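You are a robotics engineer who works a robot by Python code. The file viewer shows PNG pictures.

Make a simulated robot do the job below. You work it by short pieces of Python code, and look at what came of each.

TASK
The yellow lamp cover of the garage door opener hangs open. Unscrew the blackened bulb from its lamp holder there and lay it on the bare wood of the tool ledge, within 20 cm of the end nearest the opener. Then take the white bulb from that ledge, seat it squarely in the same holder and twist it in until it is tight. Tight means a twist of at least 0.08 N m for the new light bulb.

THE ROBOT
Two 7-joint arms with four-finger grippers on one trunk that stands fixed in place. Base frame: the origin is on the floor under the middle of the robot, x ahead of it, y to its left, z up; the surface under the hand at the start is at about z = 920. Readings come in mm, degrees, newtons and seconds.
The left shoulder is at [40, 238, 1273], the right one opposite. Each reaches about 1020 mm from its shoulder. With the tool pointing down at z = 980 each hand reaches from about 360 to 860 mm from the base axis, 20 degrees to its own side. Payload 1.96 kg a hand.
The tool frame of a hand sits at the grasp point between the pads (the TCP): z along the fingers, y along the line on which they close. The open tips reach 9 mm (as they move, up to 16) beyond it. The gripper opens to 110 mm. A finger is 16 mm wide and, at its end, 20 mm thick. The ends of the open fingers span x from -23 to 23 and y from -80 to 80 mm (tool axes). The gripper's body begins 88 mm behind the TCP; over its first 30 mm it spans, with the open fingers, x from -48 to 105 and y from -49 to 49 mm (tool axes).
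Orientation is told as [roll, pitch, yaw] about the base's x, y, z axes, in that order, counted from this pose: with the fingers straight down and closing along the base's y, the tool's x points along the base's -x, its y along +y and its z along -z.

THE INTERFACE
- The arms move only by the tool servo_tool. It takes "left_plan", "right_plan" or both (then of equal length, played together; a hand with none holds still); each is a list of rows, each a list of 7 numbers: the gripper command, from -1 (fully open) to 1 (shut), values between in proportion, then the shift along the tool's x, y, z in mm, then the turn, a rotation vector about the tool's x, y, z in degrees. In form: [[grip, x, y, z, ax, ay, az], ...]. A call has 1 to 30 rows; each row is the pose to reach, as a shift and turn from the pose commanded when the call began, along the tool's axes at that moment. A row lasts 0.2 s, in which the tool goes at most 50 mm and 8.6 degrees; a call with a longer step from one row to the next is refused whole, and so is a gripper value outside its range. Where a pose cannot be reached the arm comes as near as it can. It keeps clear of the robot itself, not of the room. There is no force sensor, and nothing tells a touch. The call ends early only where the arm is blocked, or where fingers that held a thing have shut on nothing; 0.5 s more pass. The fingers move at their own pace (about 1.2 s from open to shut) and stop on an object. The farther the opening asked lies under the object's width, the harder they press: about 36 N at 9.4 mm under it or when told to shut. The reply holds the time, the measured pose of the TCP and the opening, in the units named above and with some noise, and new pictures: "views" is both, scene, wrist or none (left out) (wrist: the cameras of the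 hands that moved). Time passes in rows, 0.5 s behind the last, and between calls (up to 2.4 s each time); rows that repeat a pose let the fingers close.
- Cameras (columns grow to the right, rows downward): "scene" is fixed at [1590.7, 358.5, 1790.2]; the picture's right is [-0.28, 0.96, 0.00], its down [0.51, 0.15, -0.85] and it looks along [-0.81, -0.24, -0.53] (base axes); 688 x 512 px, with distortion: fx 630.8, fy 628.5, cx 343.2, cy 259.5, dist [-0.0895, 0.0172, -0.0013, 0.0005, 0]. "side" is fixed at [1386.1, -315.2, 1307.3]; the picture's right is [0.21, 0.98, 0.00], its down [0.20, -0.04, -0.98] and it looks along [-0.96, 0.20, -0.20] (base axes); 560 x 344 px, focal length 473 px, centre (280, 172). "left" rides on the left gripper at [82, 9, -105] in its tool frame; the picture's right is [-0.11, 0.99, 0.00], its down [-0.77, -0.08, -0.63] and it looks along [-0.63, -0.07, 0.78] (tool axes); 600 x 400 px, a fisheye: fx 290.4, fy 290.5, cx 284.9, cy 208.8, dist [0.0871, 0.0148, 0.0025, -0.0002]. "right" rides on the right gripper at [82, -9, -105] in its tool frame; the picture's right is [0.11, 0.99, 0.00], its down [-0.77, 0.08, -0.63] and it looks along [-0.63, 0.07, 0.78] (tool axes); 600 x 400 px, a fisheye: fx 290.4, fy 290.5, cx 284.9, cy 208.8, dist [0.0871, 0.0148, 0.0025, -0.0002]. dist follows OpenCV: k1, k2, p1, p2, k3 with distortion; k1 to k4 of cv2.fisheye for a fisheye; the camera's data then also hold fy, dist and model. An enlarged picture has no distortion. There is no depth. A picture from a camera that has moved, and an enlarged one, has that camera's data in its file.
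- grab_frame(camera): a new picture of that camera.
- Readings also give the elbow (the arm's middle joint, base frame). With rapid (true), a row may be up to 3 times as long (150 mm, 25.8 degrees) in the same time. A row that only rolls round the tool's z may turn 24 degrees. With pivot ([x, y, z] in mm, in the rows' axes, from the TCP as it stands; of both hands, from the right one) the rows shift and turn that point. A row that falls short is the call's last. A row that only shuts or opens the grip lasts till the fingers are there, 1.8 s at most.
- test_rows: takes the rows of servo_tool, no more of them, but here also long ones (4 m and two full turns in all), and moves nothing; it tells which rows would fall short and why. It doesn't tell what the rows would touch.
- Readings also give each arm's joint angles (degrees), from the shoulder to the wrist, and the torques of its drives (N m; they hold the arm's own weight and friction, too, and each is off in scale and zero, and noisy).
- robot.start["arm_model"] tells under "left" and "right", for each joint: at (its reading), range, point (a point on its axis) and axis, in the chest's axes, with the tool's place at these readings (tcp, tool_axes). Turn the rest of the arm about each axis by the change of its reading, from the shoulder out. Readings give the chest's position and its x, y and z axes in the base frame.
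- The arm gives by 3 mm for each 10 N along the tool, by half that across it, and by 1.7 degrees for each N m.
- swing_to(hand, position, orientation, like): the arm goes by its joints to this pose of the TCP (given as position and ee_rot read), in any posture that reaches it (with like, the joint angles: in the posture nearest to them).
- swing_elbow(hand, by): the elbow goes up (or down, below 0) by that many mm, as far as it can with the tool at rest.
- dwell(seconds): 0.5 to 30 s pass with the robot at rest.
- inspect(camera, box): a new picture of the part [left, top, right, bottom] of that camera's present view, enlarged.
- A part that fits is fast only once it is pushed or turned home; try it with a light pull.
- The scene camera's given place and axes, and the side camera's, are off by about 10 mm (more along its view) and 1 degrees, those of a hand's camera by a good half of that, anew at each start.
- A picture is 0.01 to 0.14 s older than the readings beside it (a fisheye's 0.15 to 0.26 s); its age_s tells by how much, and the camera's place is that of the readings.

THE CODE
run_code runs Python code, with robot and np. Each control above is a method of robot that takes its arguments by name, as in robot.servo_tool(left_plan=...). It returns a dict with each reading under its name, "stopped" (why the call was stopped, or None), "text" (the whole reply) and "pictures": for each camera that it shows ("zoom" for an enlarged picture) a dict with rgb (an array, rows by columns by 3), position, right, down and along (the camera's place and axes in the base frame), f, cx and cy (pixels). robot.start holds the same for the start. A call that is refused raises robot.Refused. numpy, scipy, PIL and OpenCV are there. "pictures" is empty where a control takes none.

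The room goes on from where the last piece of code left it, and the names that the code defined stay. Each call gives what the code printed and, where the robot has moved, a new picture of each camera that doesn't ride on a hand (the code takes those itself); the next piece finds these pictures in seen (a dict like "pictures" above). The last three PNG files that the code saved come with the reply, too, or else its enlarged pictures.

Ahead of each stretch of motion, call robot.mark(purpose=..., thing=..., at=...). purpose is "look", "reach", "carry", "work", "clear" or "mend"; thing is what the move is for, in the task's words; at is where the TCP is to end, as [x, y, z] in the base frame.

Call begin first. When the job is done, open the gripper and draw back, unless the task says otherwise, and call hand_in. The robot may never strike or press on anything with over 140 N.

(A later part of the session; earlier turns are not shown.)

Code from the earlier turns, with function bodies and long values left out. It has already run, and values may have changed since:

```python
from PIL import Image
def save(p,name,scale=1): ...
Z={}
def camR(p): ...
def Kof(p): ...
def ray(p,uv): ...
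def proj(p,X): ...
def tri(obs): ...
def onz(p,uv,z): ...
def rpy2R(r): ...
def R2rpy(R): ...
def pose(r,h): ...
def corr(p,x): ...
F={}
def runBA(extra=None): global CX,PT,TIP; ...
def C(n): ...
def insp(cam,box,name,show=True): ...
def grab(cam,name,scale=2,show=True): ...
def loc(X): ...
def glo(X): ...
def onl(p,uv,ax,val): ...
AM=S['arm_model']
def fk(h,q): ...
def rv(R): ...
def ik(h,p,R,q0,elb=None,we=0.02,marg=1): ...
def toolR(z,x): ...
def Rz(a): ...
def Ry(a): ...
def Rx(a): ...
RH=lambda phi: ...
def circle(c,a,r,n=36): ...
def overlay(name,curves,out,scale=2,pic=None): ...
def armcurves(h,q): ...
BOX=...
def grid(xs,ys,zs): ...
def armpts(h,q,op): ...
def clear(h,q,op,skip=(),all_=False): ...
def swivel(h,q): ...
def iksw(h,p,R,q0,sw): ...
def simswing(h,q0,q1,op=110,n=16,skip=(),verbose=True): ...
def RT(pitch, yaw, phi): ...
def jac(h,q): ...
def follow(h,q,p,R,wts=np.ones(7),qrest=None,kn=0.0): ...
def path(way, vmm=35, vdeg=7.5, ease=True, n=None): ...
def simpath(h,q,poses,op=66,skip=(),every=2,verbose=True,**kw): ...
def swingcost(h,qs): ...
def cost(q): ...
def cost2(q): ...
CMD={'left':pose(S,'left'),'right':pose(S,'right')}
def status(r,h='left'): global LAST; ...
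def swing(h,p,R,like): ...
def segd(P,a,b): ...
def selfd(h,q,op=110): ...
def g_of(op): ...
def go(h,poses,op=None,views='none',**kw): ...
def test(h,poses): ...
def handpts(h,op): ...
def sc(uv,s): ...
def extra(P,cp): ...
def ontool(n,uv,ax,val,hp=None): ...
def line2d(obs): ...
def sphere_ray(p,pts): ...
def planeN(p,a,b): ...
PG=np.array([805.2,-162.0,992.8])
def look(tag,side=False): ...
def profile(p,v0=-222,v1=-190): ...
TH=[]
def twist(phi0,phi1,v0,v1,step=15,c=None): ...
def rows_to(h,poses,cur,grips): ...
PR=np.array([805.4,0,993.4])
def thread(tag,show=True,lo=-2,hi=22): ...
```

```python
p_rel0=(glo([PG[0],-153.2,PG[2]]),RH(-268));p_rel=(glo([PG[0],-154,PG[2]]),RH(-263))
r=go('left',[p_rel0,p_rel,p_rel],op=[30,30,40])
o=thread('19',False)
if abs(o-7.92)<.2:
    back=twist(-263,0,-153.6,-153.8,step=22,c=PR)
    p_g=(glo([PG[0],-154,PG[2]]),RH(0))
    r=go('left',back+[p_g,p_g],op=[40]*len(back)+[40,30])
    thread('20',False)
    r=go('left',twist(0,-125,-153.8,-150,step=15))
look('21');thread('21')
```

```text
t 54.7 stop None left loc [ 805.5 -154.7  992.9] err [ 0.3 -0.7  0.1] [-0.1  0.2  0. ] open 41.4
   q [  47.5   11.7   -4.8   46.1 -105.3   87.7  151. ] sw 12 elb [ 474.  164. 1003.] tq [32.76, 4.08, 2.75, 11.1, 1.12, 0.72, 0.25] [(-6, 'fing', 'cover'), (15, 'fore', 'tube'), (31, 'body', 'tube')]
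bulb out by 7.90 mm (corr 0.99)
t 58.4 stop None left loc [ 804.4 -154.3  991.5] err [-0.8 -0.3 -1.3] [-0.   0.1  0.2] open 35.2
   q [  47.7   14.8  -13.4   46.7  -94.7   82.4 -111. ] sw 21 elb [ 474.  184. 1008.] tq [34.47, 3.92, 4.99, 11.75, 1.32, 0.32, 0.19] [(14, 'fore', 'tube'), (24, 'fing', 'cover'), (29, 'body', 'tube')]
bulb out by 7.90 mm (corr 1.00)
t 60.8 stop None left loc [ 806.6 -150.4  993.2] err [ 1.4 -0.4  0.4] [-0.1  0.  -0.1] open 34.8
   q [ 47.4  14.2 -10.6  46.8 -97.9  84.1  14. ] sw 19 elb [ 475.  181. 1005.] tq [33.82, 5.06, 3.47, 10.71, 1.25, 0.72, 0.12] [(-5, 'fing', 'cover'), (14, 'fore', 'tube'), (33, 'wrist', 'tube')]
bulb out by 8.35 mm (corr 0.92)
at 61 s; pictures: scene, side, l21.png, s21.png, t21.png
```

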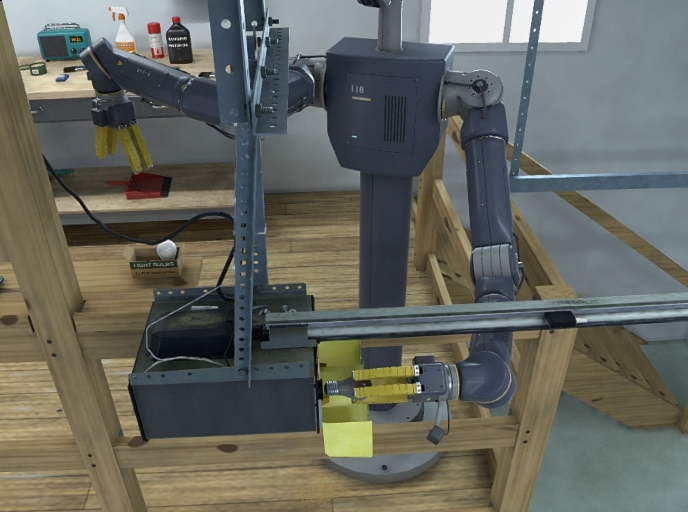

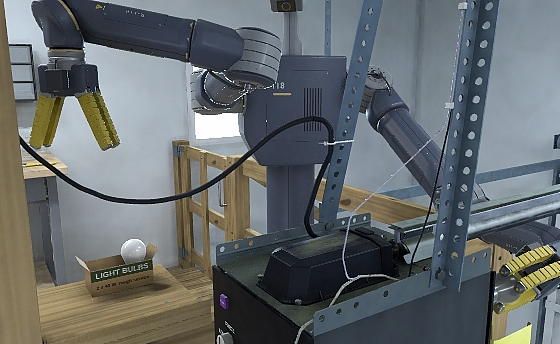

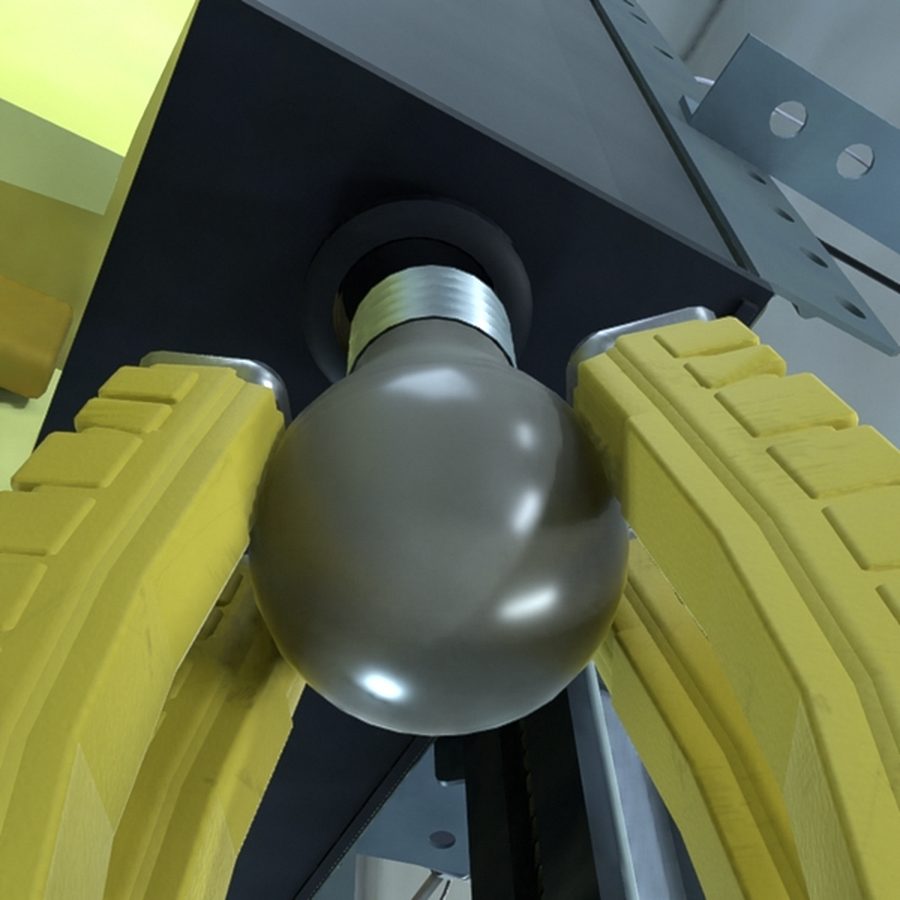

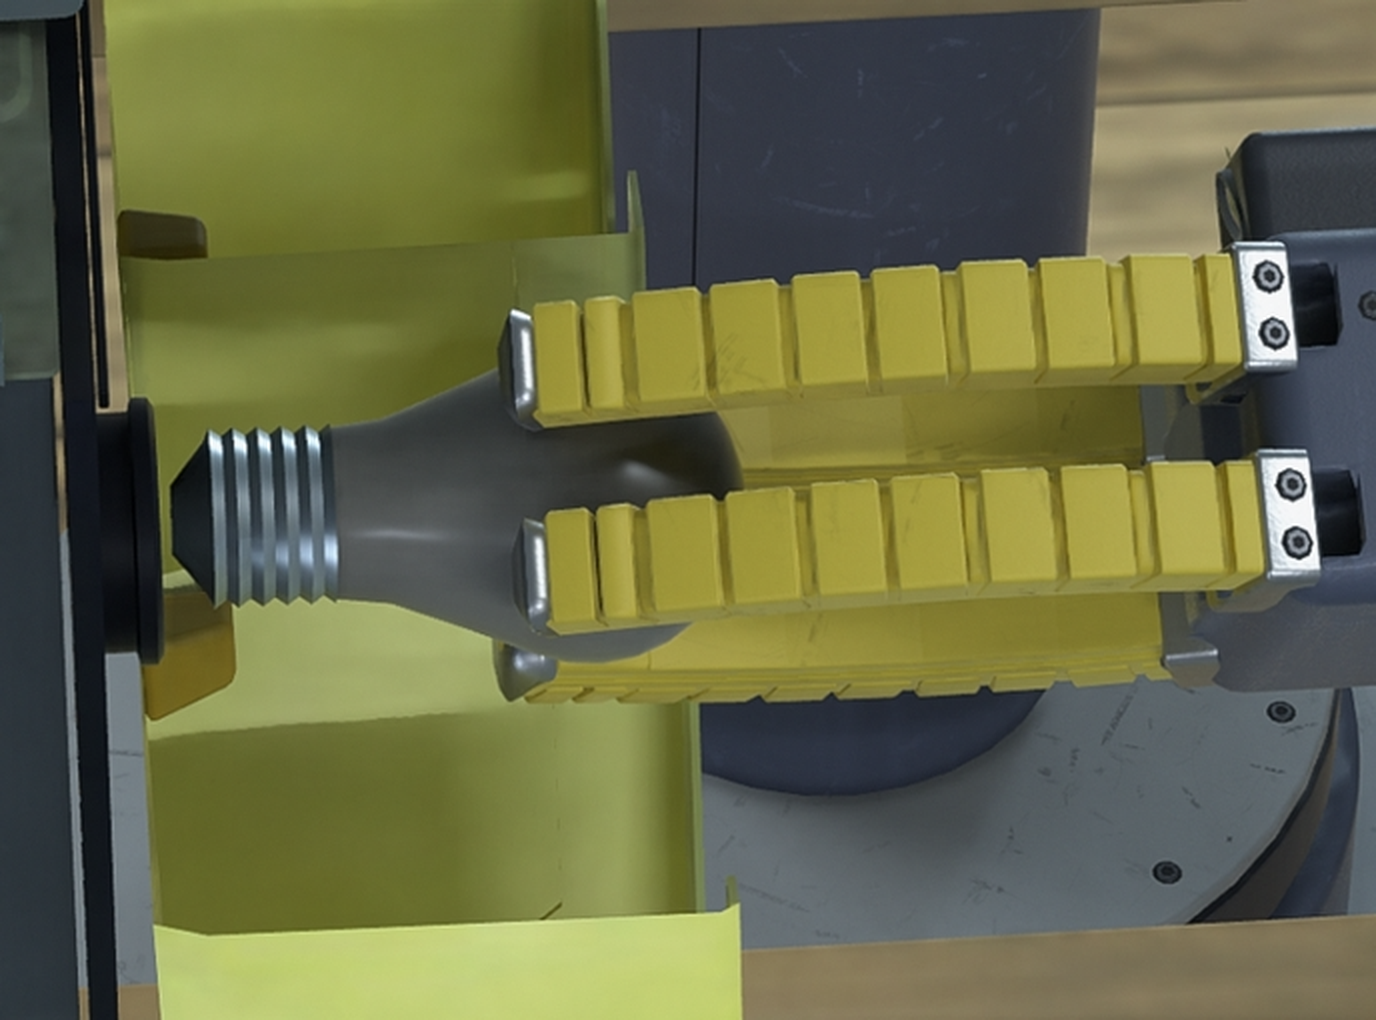

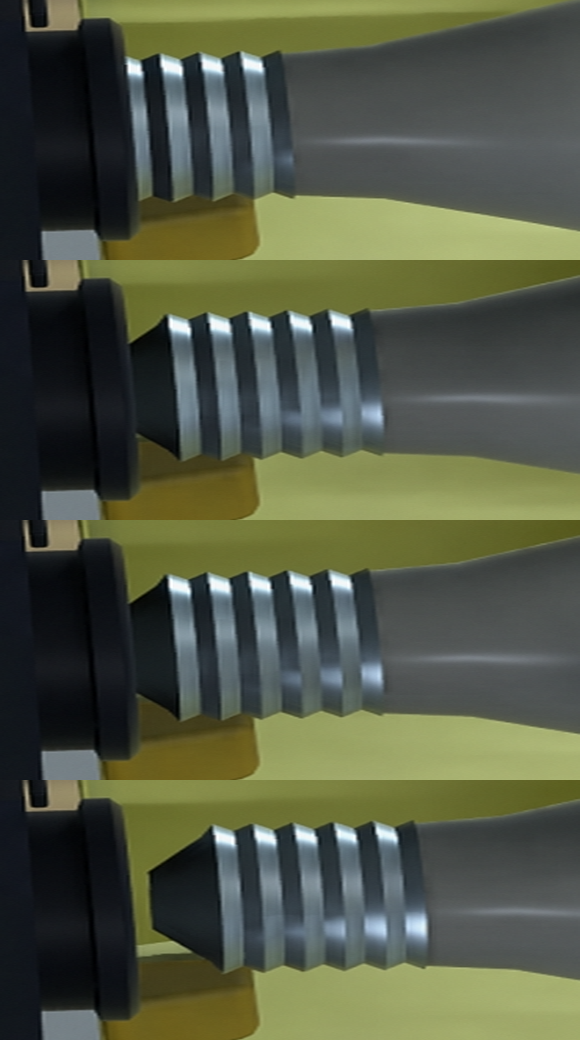

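```python
HELD={'left':(np.array([0,0,2.]),np.array([0,0,1.])),'right':None}
_armpts=armpts
def armpts(h,q,op):
    o=_armpts(h,q,op)
    if HELD[h] is not None:
        t,R,_,_=fk(h,q);c,d=HELD[h]
        o['globe']=((t+R@c)[None],23.4);o['base']=(np.array([t+R@(c+d*s_) for s_ in(25,38,50)]),14)
    return o
qN=np.array(LAST['left_joint angles'])
PE=np.array([802,-58,961.])
psA=path([CMD['left'],(glo([805,-110,990]),RH(-112)),(glo([803,-72,975]),RH(-98)),(glo(PE),RH(-90))],vmm=20)
q,w=simpath('left',qN,psA,op=35,verbose=True);print(w)
for sw in (66,72,78):
    qq,e=iksw('left',glo(PE),RH(-90),q,sw);print('sw',sw,fk('left',qq)[2][3][2].round(),clear('left',qq,35))
    psB=path([(glo(PE),RH(-90)),(glo([730,-56,966]),RH(-90)),(glo([655,-55,975]),RH(-90)),(glo([575,-65,1000]),RT(3,0,-80)),(glo([490,-150,1035]),RT(8,0,-55)),(glo([425,-330,1030]),RT(14,0,-20)),(glo([408,-480,1000]),RT(16,0,0)),(glo([408,-575,970]),RT(16,0,0))],vmm=38)
    q3,w=simpath('left',qq,psB,op=35,verbose=(sw==72),every=2);print(len(psB),w)
```

```text
0 [ 805. -144.  993.] [ 47.  15. -11.  48. -98.  84.  12.] err 0.0 sw 19 [ 476.  186. 1003.] (-5, 'fing', 'cover')
2 [ 805. -115.  991.] [ 46.  17. -10.  49. -97.  86.   3.] err 0.0 sw 21 [473. 206. 999.] (-1, 'fing', 'cover')
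4 [804. -83. 981.] [ 44.  20. -10.  50. -96.  88. -10.] err 0.0 sw 23 [469. 227. 994.] (22, 'base', 'cover')
6 [802. -61. 965.] [ 43.  21. -10.  48. -95.  90. -24.] err 0.0 sw 25 [466. 240. 992.] (12, 'base', 'cover')
7 [802. -58. 961.] [ 43.  21. -10.  47. -94.  91. -27.] err 0.0 sw 25 [466. 241. 992.] (12, 'base', 'cover')
(-5, 'fing', 'cover', 0)
sw 66 1049.0 (12, 'base', 'cover')
24 (12, 'base', 'cover', 0)
sw 72 1060.0 (12, 'base', 'cover')
0 [789. -58. 962.] [ 52.  36. -59.  52. -38.  69. -35.] err 0.0 sw 72 [ 494.  321. 1055.] (12, 'base', 'cover')
2 [726. -56. 966.] [ 45.  43. -57.  72. -35.  56. -29.] err 0.0 sw 74 [ 462.  381. 1043.] (17, 'base', 'cover')
4 [654. -55. 975.] [ 38.  49. -55.  90. -32.  43. -25.] err 0.0 sw 76 [ 431.  428. 1040.] (24, 'base', 'cover')
6 [583. -62. 997.] [ 36.  54. -57. 106. -34.  29. -23.] err 0.0 sw 79 [ 414.  463. 1055.] (28, 'cam', 'tube')
8 [ 528.  -98. 1021.] [ 44.  55. -67. 117. -42.  13. -17.] err 0.0 sw 82 [ 435.  459. 1081.] (66, 'fing', 'cover')
10 [ 488. -155. 1035.] [ 66.  51. -95. 123. -44.  -8. -12.] err 0.0 sw 93 [ 499.  407. 1146.] (80, 'base', 'hangN')
12 [ 463. -221. 1034.] [  79.   39. -110.  123.  -35.  -23.  -20.] err 0.0 sw 102 [ 546.  317. 1192.] (65, 'fing', 'hangN')
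14 [ 438. -292. 1032.] [  86.   26. -118.  120.  -26.  -35.  -28.] err 0.0 sw 108 [ 565.  216. 1230.] (69, 'fing', 'hangN')
16 [ 417. -360. 1027.] [  90.   14. -122.  114.  -20.  -40.  -34.] err 0.0 sw 113 [ 559.  124. 1256.] (89, 'fing', 'hangN')
18 [ 410. -432. 1012.] [  91.    4. -123.  103.  -20.  -40.  -37.] err 0.0 sw 116 [ 537.   48. 1261.] (65, 'base', 'ledge')
20 [ 407. -502.  994.] [  90.   -6. -124.   90.  -22.  -35.  -39.] err 0.0 sw 118 [ 506.  -16. 1251.] (40, 'fing', 'lip')
22 [ 407. -563.  974.] [  85.  -12. -123.   76.  -27.  -28.  -37.] err 0.0 sw 115 [ 475.  -58. 1218.] (25, 'base', 'ledge')
23 [ 408. -575.  970.] [  84.  -14. -123.   73.  -29.  -26.  -37.] err 0.0 sw 114 [ 467.  -66. 1210.] (21, 'base', 'ledge')
24 (12, 'base', 'cover', 0)
sw 78 1071.0 (11, 'fore', 'tube')
24 (12, 'base', 'cover', 0)
at 61 s; pictures: none, as the robot has not moved
```

```python
robot.mark(purpose='carry',thing='blackened bulb',at=[float(a) for a in glo([408,-585,949])])
r=go('left',psA)
p=insp('left',[170,50,420,220],'l22',False);p['hp']=pose(LAST,'left');save(p,'l22.png',1.5)
p=insp('scene',[310,345,425,430],'s22',False);p['hp']=pose(LAST,'left')
p=insp('side',[480,240,560,344],'d22',False);p['hp']=pose(LAST,'left')
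r=robot.swing_elbow(hand='left',by=72);status(r)
qN=np.array(LAST['left_joint angles'])
psB=path([CMD['left'],(glo([730,-56,966]),RH(-90)),(glo([655,-55,975]),RH(-90)),(glo([575,-65,1000]),RT(3,0,-80)),(glo([490,-150,1035]),RT(8,0,-55)),(glo([425,-330,1030]),RT(14,0,-20)),(glo([408,-480,1000]),RT(16,0,0)),(glo([408,-575,968]),RT(16,0,0))],vmm=36)
q3,w=simpath('left',qN,psB,op=35,verbose=False);print(len(psB),w,q3.round())
test('left',psB)
```

```text
t 62.8 stop None left loc [801.8 -58.8 959.9] err [-0.2 -0.8 -1.1] [-0.3  0.1  0. ] open 34.8
   q [ 43.   20.9  -9.4  47.  -95.   90.9 -27.3] sw 24 elb [466. 240. 991.] tq [32.2, 8.33, 3.76, 11.34, 1.29, 0.95, 0.03] [(10, 'base', 'cover'), (25, 'elbow', 'gate'), (32, 'fore0', 'gate')]
t 64.6 stop None left loc [802.3 -57.1 959.8] err [ 0.3  0.9 -1.2] [-0.3  0.2 -0.1] open 34.8
   q [ 53.6  34.5 -59.9  46.9 -38.5  72.7 -36.9] sw 72 elb [ 502.  303. 1059.] tq [30.2, 7.32, 9.79, 6.22, 1.14, 1.15, 0.1] [(11, 'base', 'cover'), (18, 'fore', 'tube'), (43, 'fore', 'railtop')]
25 (12, 'base', 'cover', 0) [  84.  -13. -122.   72.  -29.  -26.  -37.]
every row is in reach
at 65 s; pictures: scene, side, l22.png
```

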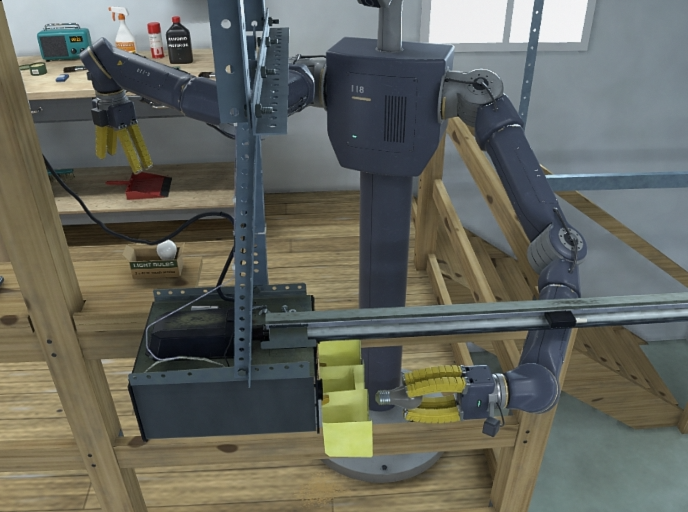

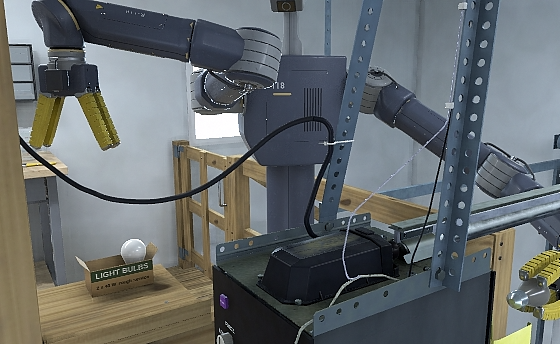

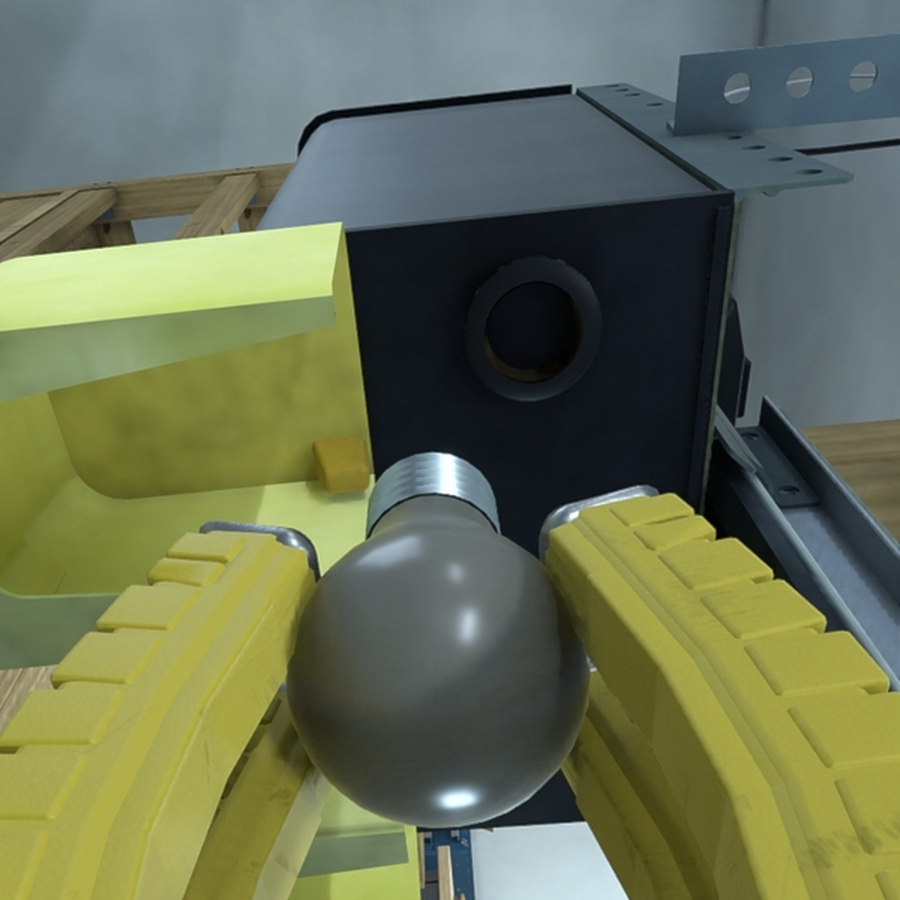

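```python
r=go('left',psB)
p=grab('left','l23');p['hp']=pose(LAST,'left')
p=insp('side',[90,230,230,330],'d23',False);p['hp']=pose(LAST,'left');save(p,'d23.png',2.5)
p=insp('right',[270,30,480,230],'r23',False);p['hp']=pose(LAST,'left');save(p,'r23.png',1.5)
p=insp('scene',[115,220,235,310],'s23',False);p['hp']=pose(LAST,'left')
```

```text
t 70.0 stop None left loc [ 407.3 -576.3  968.5] err [-0.7 -1.3  0.5] [0.2 0.  0.1] open 34.8
   q [  83.   -13.4 -121.5   72.2  -27.6  -25.4  -39.7] sw 113 elb [ 465.  -65. 1203.] tq [30.78, -2.22, 11.05, 0.07, -0.45, -0.63, 0.17] [(17, 'base', 'ledge'), (19, 'fing', 'ledge'), (22, 'globe', 'ledge')]
at 70 s; pictures: scene, side, l23.png, d23.png, r23.png
```

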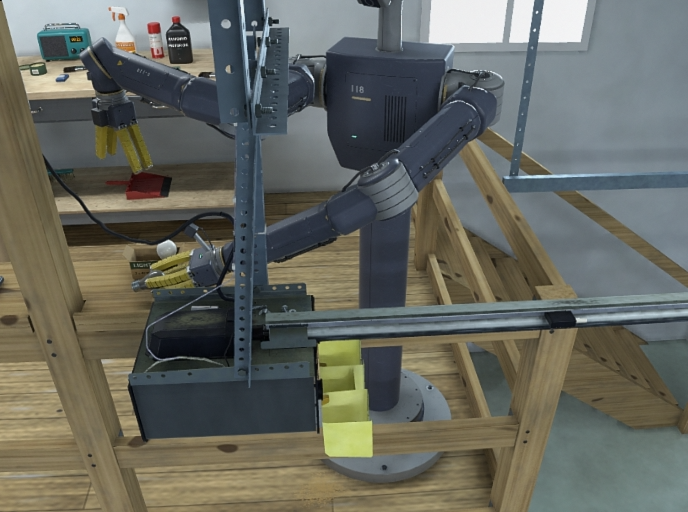

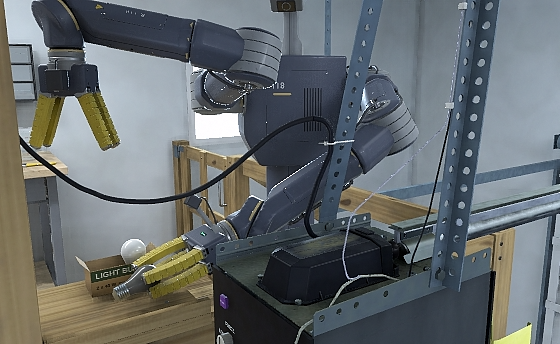

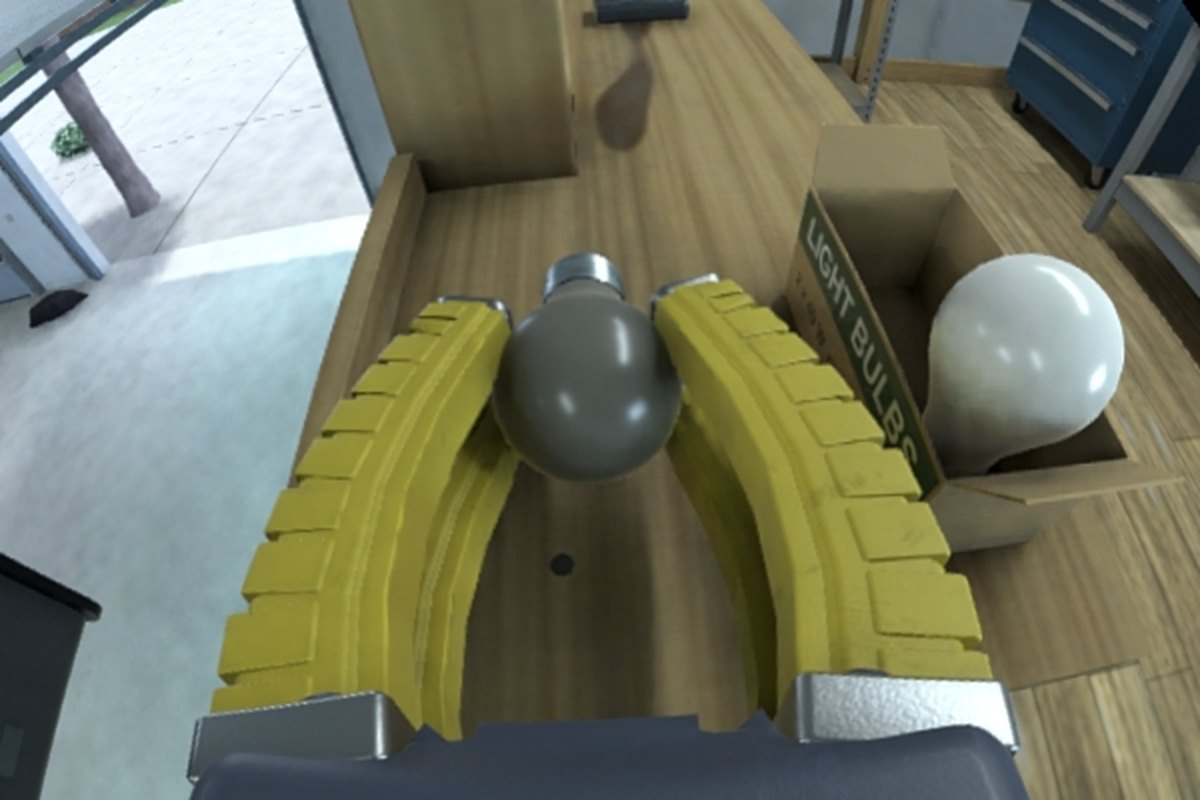

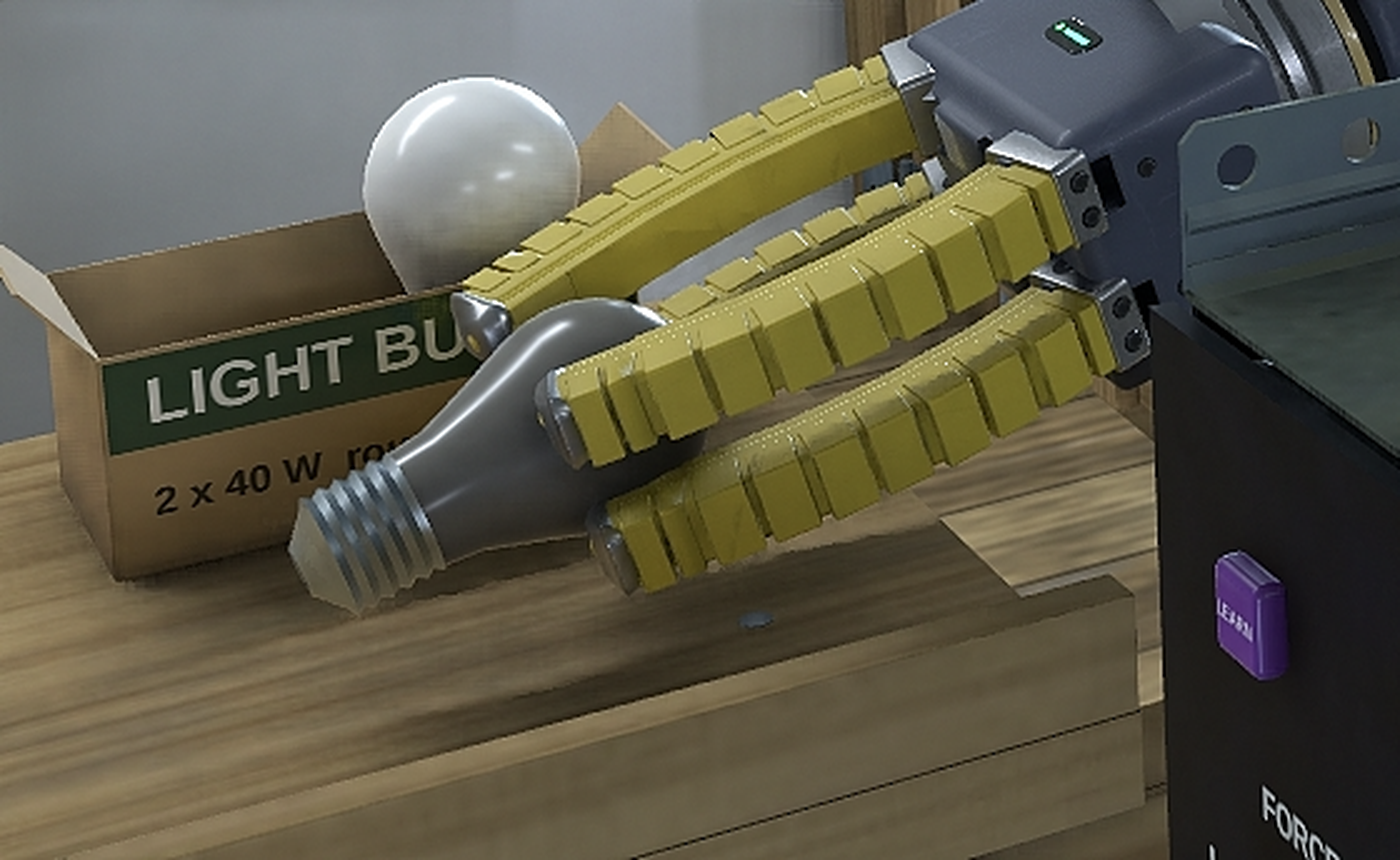

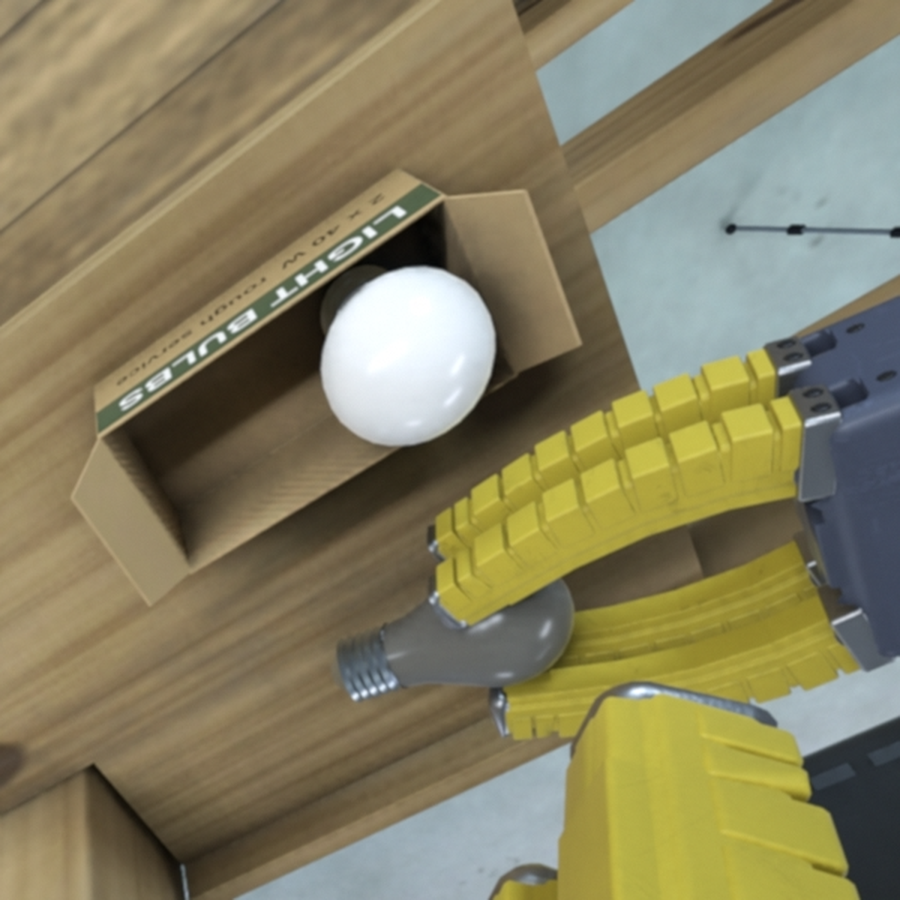

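```python
def centre_px(n,pts,s_=1):
    o,d,a=sphere_ray(Z[n],[sc(uv,s_) for uv in pts]);return tuple(proj(Z[n],o+d*100)[0]),23.35/np.sin(a)
cw,dw=centre_px('l23',[(930,345),(945,298),(985,263),(1030,254),(1080,271),(1115,310),(1124,350),(1112,398),(1080,430)],2);print(cw,dw)
F['white'].append(('l23',cw))
for k,uv in {'screw':(562,565),'bFTL':(812,186),'bBTL':(956,188),'flLF':(822,126),'flLB':(939,126),'bFTR':(943,480),'flRB':(1181,480),'flRF':(1031,503)}.items(): F[k].append(('l23',sc(uv,2)))
F['bBTR']=[('l23',sc((1127,459),2)),('r23',sc((443,196),1.5))]
F['postb']=[('l23',sc((577,175),2)),('r23',sc((92,764),1.5))]
hp23=Z['l23']['hp']
def extra2(P,cp):
    r=extra(P,cp);T=lambda x:hp23[0]+hp23[1]@np.array(x,float)
    for n,x,uv in [('d23',(15.2,24.6,15.5),sc((473,342),2.5)),('d23',(15.2,-24.6,15.5),sc((541,418),2.5)),('d23',(0,0,63),sc((296,567),2.5)),('r23',(0,0,39.5),sc((386,658),1.5))]:
        r+=list((proj(cp(n),T(x))[0]-uv)/2)
    r.append((P['postb'][2]-P['screw'][2])/1.5)
    return r
s=runBA(extra2);print(CX,TIP)
for k in ['dark','white','screw','postb','ledgeC','bFBL','bFBR','bFTL','bFTR','bBTL','bBTR','flRB','flRF','tA','tC']: print(k,loc(PT[k]).round(1),[ (proj(C(n),PT[k])[0]-uv).round(1).tolist() for n,uv in F[k]])
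print(np.round(extra2(PT,C),1), np.linalg.norm(PT['white']-C('l23')['position']))
```

```text
(np.float64(511.51351088705354), np.float64(175.16168723974747)) 164.57587023550812
rms 0.9141197003490457 max 9.708656197519304 319
{'scene': array([ 5.06 , -8.742, 11.134, -1.329, -0.637, -0.135]), 'side': array([-3.187, -1.479, -7.853,  0.208, -0.145,  0.36 ]), 'left': array([-6.32 ,  4.739, -7.823, -0.299,  0.633, -0.418]), 'right': array([ 0.142, -2.473, 14.957,  0.084,  0.179, -0.118])} [15.456 71.039  7.487]
dark [ 805.8 -164.2  992.6] [[0.5, 0.2], [-2.0, -0.6], [-0.1, -0.9]]
white [ 300.5 -569.6  981.1] [[0.8, -0.1], [0.6, -0.3], [-0.7, 0.6], [-0.8, -0.6], [0.5, -0.1]]
screw [ 420.9 -550.1  919.1] [[0.4, 0.2], [-0.1, 0.5], [0.5, 0.1]]
postb [ 410.1 -750.1  919.4] [[0.1, 0.3], [-0.1, 0.1]]
ledgeC [ 241.2 -500.1  918.6] [[-0.5, 0.4], [-0.4, -0.5], [0.4, -0.2]]
bFBL [ 328.1 -656.8  919.1] [[0.1, -0.2], [-0.0, 0.4]]
bFBR [ 328.6 -543.8  918.8] [[-0.1, -0.1], [0.2, -0.0]]
bFTL [ 328.4 -656.2  968.7] [[-1.4, -0.6], [0.1, 0.5], [1.0, -0.3], [-0.2, 0.2], [0.3, 0.4]]
bFTR [ 329.4 -543.   968.5] [[0.1, -0.0], [-0.4, 0.1], [-0.7, 0.6], [1.4, 0.0], [0.2, 1.3]]
bBTL [ 272.  -655.8  968.8] [[0.7, -0.2], [-0.8, 0.6], [0.2, 0.4], [0.4, -0.2]]
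bBTR [ 272.4 -543.4  968.3] [[-0.3, -0.4], [0.2, -0.3]]
flRB [ 278.7 -528.5  985.1] [[0.1, 0.9], [-0.3, 0.0], [0.0, -0.1], [0.4, -0.4], [0.6, -0.1]]
flRF [ 323.5 -528.9  985.5] [[2.4, -0.8], [0.1, -0.5], [-0.5, -0.6], [0.5, -0.1], [-1.7, -0.8]]
tA [ 784.9  -91.2 1002.3] [[0.4, -0.9], [-0.2, 1.6]]
tC [784.7 -91.1 920. ] [[-0.1, 1.9], [-0.8, -1.7]]
[ 0.3  0.5  0.2 -0.1 -0.3  0.2  1.3 -1.6 -0.5 -0.6  0.9  0.6 -1.2  1.6 -1.   0.2] 165.19162564347158
at 70 s; pictures: none, as the robot has not moved
```

```python
PL=(glo([408,-585,946.3]),RT(14,0,0))
ps=path([CMD['left'],PL],vmm=6)
r=go('left',ps)
p=insp('side',[90,230,230,330],'d24',False);p['hp']=pose(LAST,'left');save(p,'d24.png',2.5)
```

```text
t 71.5 stop None left loc [ 408.9 -585.9  947.3] err [ 0.9 -0.9  1. ] [-0.   0.  -0.2] open 35.3
   q [  76.8  -13.3 -117.7   66.9  -37.5  -22.6  -38.4] sw 106 elb [ 457.  -59. 1159.] tq [29.8, -3.39, 9.3, 0.8, -0.22, -0.38, -0.03] [(-2, 'base', 'ledge'), (-2, 'fing', 'ledge'), (0, 'globe', 'ledge')]
at 72 s; pictures: scene, side, d24.png
```

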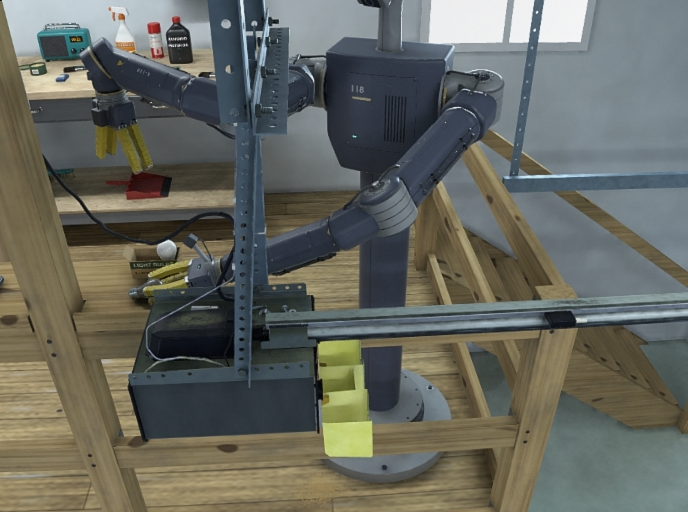

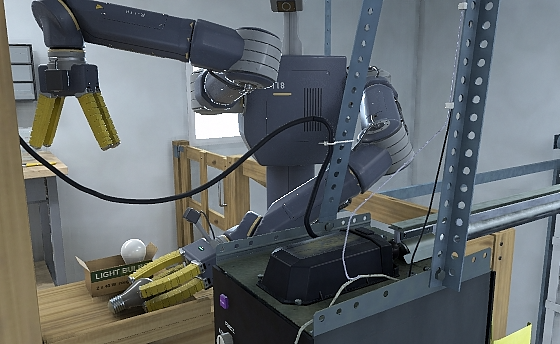

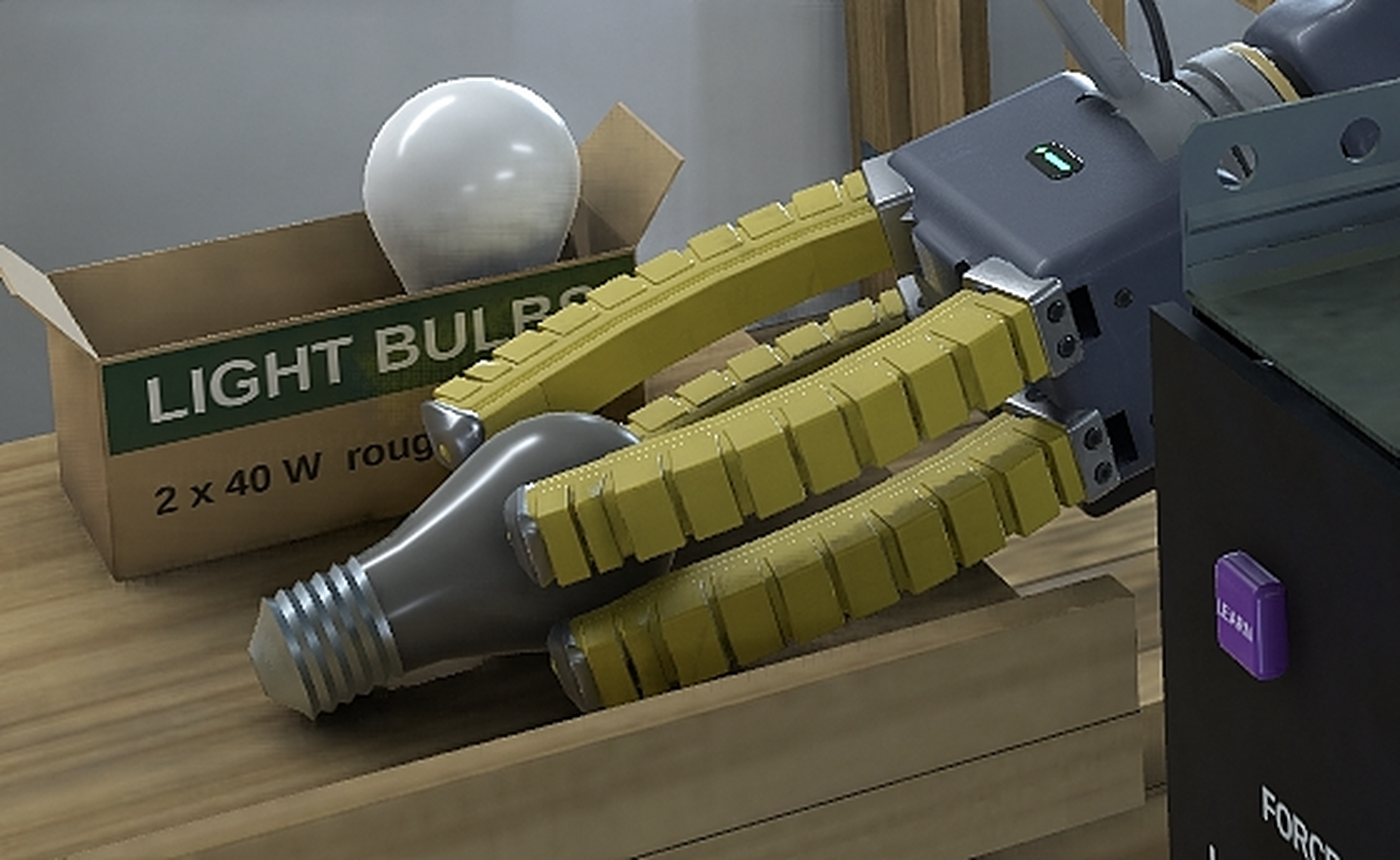

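```python
robot.mark(purpose='clear',thing='blackened bulb',at=[float(a) for a in glo([405,-560,1010])])
r=go('left',[CMD['left']]*4,op=[37,41,46,62])
p=insp('side',[90,230,230,330],'d25',False);p['hp']=pose(LAST,'left');save(p,'d25.png',2.5)
p=grab('left','l25');p['hp']=pose(LAST,'left')
```

```text
t 72.9 stop None left loc [ 409.5 -584.9  946.4] err [1.5 0.1 0.1] [-0.   0.1 -0.1] open 62.1
   q [  76.6  -13.3 -117.6   66.9  -37.8  -22.7  -38.4] sw 105 elb [ 459.  -62. 1159.] tq [30.86, -4.76, 11.29, 1.15, -0.42, -0.62, 0.1] [(-3, 'base', 'ledge'), (-2, 'fing', 'ledge'), (0, 'globe', 'ledge')]
at 73 s; pictures: scene, side, d25.png, l25.png
```

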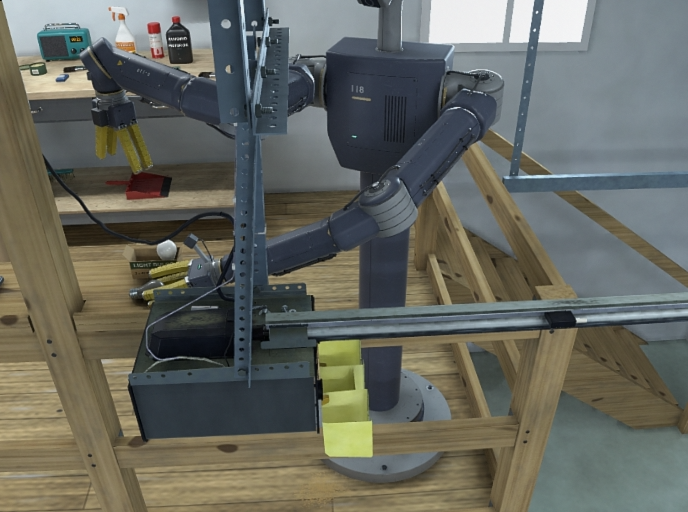

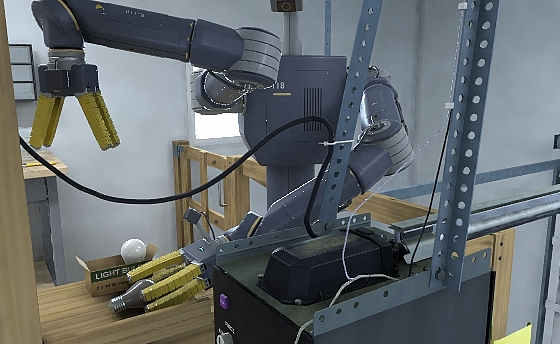

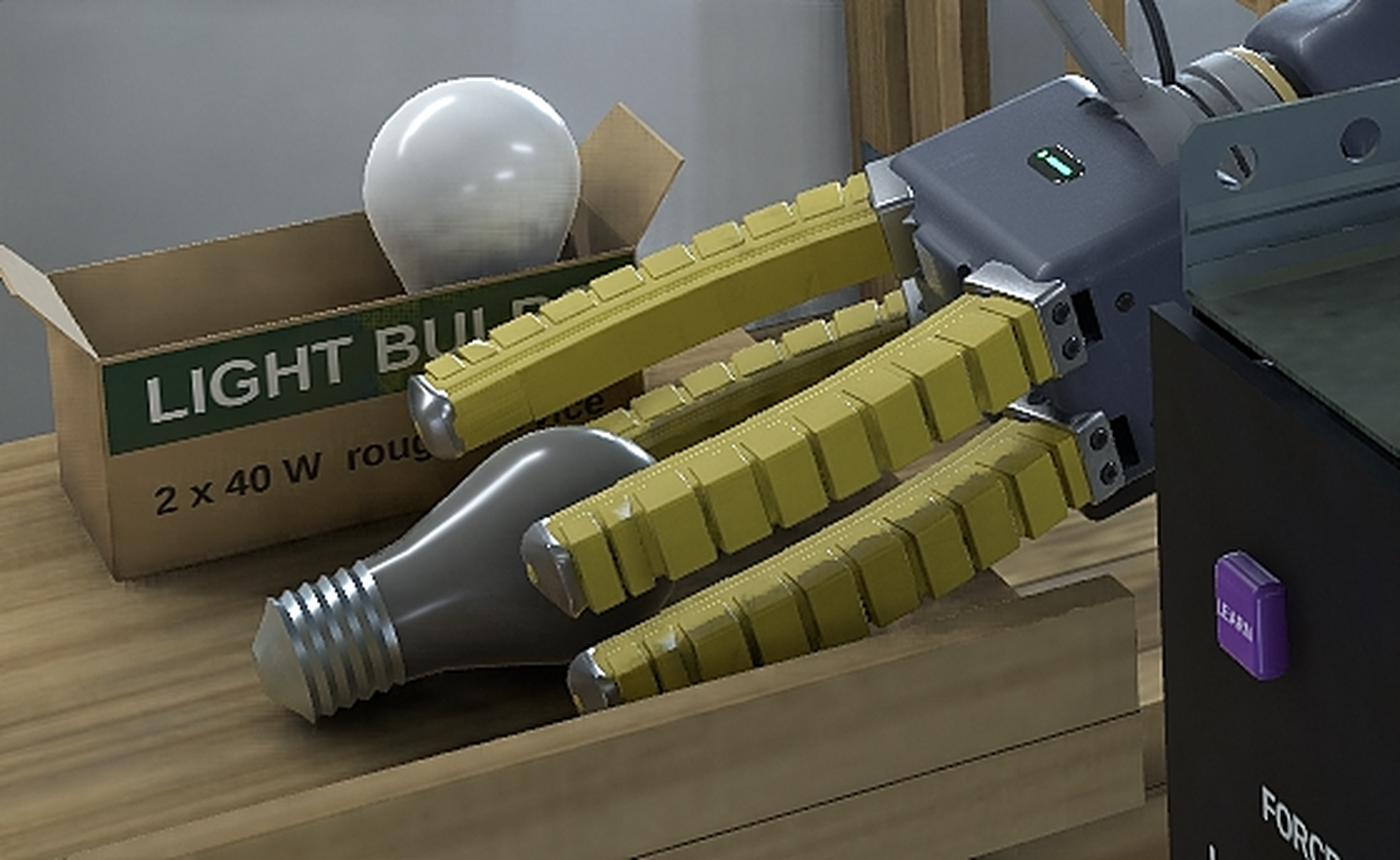

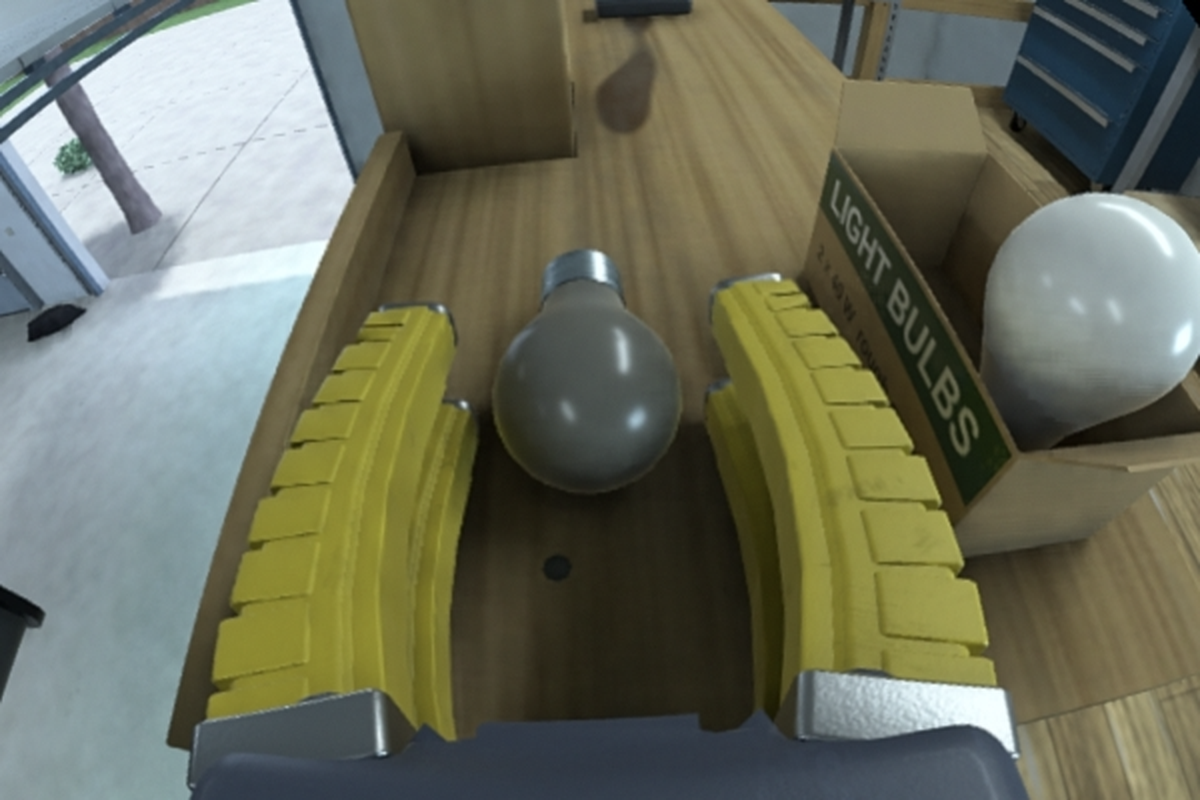

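```python
HELD['left']=None
BOX['ledge']=([240,-1400,880],[502,-499,919.5]);BOX['box']=([271.5,-657,919],[329.5,-543,968.6]);BOX['flapR']=([276,-543,965],[326,-528,985.5]);BOX['flapL']=([276,-672,965],[326,-656,985.5])
BOX['dark']=([385,-650,919],[432,-563,966])
RW=RT(45,0,0);cW=np.array([-16.6,0,3.5])
pW=PT['white']-RW@cW;print(loc(pW))
pre=pW-RW[:,2]*38
ps=path([CMD['left'],(glo([408,-565,985]),RT(19,0,0)),(glo([375,-535,1025]),RT(32,0,0)),(pre,RW)],vmm=25)
q,w=simpath('left',np.array(LAST['left_joint angles']),ps+path([(pre,RW),(pW,RW)],vmm=15),op=62,every=2);print(w)
def armgap(ql,opl,qr,opr):
    A=armpts('left',ql,opl);B=armpts('right',qr,opr)
    return min((round(float(np.linalg.norm(a[0][:,None]-b[0][None],axis=2).min()-a[1]-b[1])),ka,kb) for ka,a in A.items() for kb,b in B.items() if ka not in('globe','base') and kb not in('globe','base'))
qr=np.array(LAST['right_joint angles'])
print(armgap(q,62,qr,110),armgap(follow('left',q,pre,RW)[0],62,qr,110))
test('left',ps+[(pW,RW)])
```

```text
[ 300.537 -578.837  995.337]
0 [ 409. -581.  954.] [  79.  -13. -119.   69.  -33.  -24.  -39.] err 0.0 sw 108 [ 463.  -63. 1177.] (7, 'fing', 'dark')
2 [ 408. -564.  987.] [  89.  -13. -124.   77.  -19.  -26.  -41.] err 0.0 sw 119 [ 473.  -65. 1248.] (7, 'fing', 'dark')
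4 [ 385. -540. 1022.] [ 104.  -17. -131.   86.   -3.  -24.  -40.] err 0.0 sw 135 [ 448.  -84. 1353.] (9, 'fing', 'flapR')
6 [ 350. -533. 1025.] [ 113.  -23. -134.   88.    7.  -20.  -40.] err 6.0 sw 146 [ 403. -110. 1406.] (13, 'fing', 'flapR')
8 [ 310. -547. 1023.] [ 119.  -23. -135.   87.   21.  -14.  -47.] err 97.8 sw 151 [ 389. -104. 1443.] (49, 'fing', 'flapR')
10 [ 301. -555. 1019.] [ 119.  -23. -135.   85.   29.  -13.  -54.] err 116.8 sw 151 [ 389. -104. 1443.] (54, 'fing', 'flapR')
12 [ 301. -570. 1005.] [ 115.  -23. -135.   82.   36.  -13.  -63.] err 131.5 sw 149 [ 398. -107. 1422.] (47, 'fing', 'flapR')
14 [ 301. -579.  995.] [ 113.  -23. -135.   79.   43.  -13.  -73.] err 135.8 sw 146 [ 404. -110. 1404.] (42, 'fing', 'flapR')
(6, 'fing', 'dark', 1)
(-15, 'fore', 'elbow') (-27, 'fore', 'elbow')
every row is in reach
at 73 s; pictures: scene, side
```

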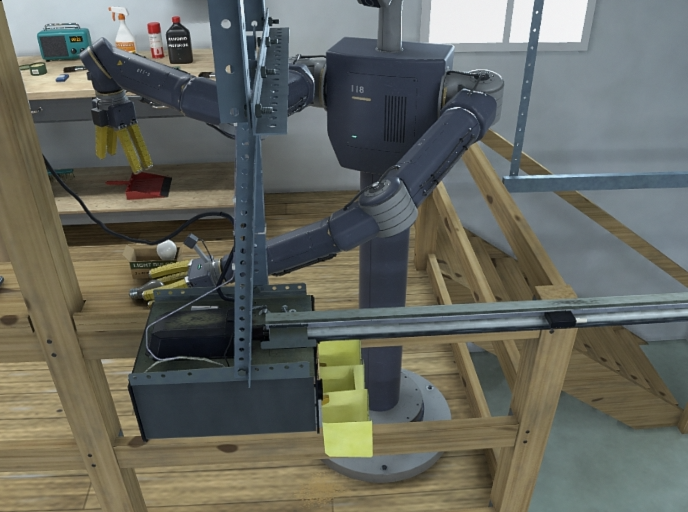

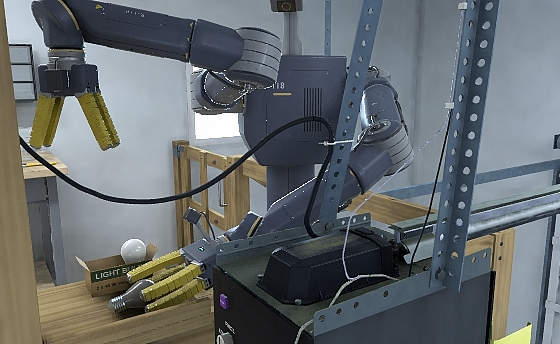

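```python
def follow(h,q,p,R,marg=1.0):
    rg=np.array(AM[h]['range']);lo=rg[:,0]+marg;hi=rg[:,1]-marg;q=np.array(q,float)
    for it in range(40):
        J,t,Rt=jac(h,q);e=np.r_[(p-t)/1000,rv(R@Rt.T)]
        if np.linalg.norm(e)<1e-5: break
        e*=min(1,.04/max(np.linalg.norm(e),1e-9));fr=np.ones(7)
        for _ in range(3):
            Jf=J*fr;dq=np.degrees(Jf.T@np.linalg.solve(Jf@Jf.T+1e-5*np.eye(6),e))
            bad=((q<=lo)&(dq<0))|((q>=hi)&(dq>0))
            if not bad.any(): break
            fr[bad]=0
        q=np.clip(q+dq,lo,hi)
    t,Rt,_,_=fk(h,q);return q,np.linalg.norm(t-p)+np.degrees(np.linalg.norm(rv(R@Rt.T)))
BOX['white']=([279,-591,965],[322,-548,1004.5])
for pitch,yaw in [(45,0),(45,-15),(42,-10),(40,0),(45,-25)]:
    RW=RT(pitch,yaw,0);pW=PT['white']-RW@cW;pre=pW-RW[:,2]*45
    ps=path([CMD['left'],(glo([408,-565,990]),RT(20,0,0)),(glo([385,-535,1032]),RT(33,yaw*.6,0)),(glo([340,-530,1042]),RT(pitch-2,yaw,0)),(pre,RW)],vmm=25)
    q,w=simpath('left',np.array(LAST['left_joint angles']),ps,op=62,verbose=False,skip=('dark','ledge'))
    q_,w_=simpath('left',q,path([(pre,RW),(pW,RW)],vmm=15),op=62,verbose=False,skip=('white',))
    print(pitch,yaw,w,q.round(),round(swivel('left',q)),armgap(q,62,qr,110),'|',w_,q_.round(),round(swivel('left',q_)),armgap(q_,62,qr,110))
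```

```text
45 0 (11, 'fing', 'white', 8) [ 106.  -22. -119.   86.   65.  -30. -101.] 127 (-7, 'fore', 'elbow') | (2, 'fing', 'box', 5) [  92.  -22. -111.   77.   70.  -39. -117.] 109 (22, 'cam', 'fing')
45 -15 (8, 'fing', 'white', 9) [ 107.  -22. -124.   81.  -83.   12.   18.] 133 (-13, 'fore', 'elbow') | (0, 'fing', 'box', 5) [  95.  -22. -116.   72.  -95.   25.   10.] 116 (25, 'fore', 'elbow')
42 -10 (8, 'fing', 'white', 9) [ 108.  -22. -126.   85.   54.  -12. -103.] 135 (-7, 'fore', 'elbow') | (1, 'fing', 'box', 4) [  96.  -22. -118.   76.   75.  -21. -132.] 119 (27, 'fore', 'elbow')
40 0 (10, 'fing', 'white', 8) [ 107.  -22. -123.   89.   43.  -28.  -80.] 131 (5, 'fore', 'elbow') | (2, 'fing', 'box', 4) [  95.  -22. -116.   80.   55.  -33. -102.] 116 (34, 'cam', 'fing')
45 -25 (9, 'fing', 'white', 9) [ 106.  -22. -126.   75.  -29.   16.  -46.] 134 (-13, 'fore', 'elbow') | (-1, 'fing', 'box', 5) [  94.  -22. -116.   67.  -67.   26.  -27.] 116 (28, 'fore', 'elbow')
at 73 s; pictures: none, as the robot has not moved
```

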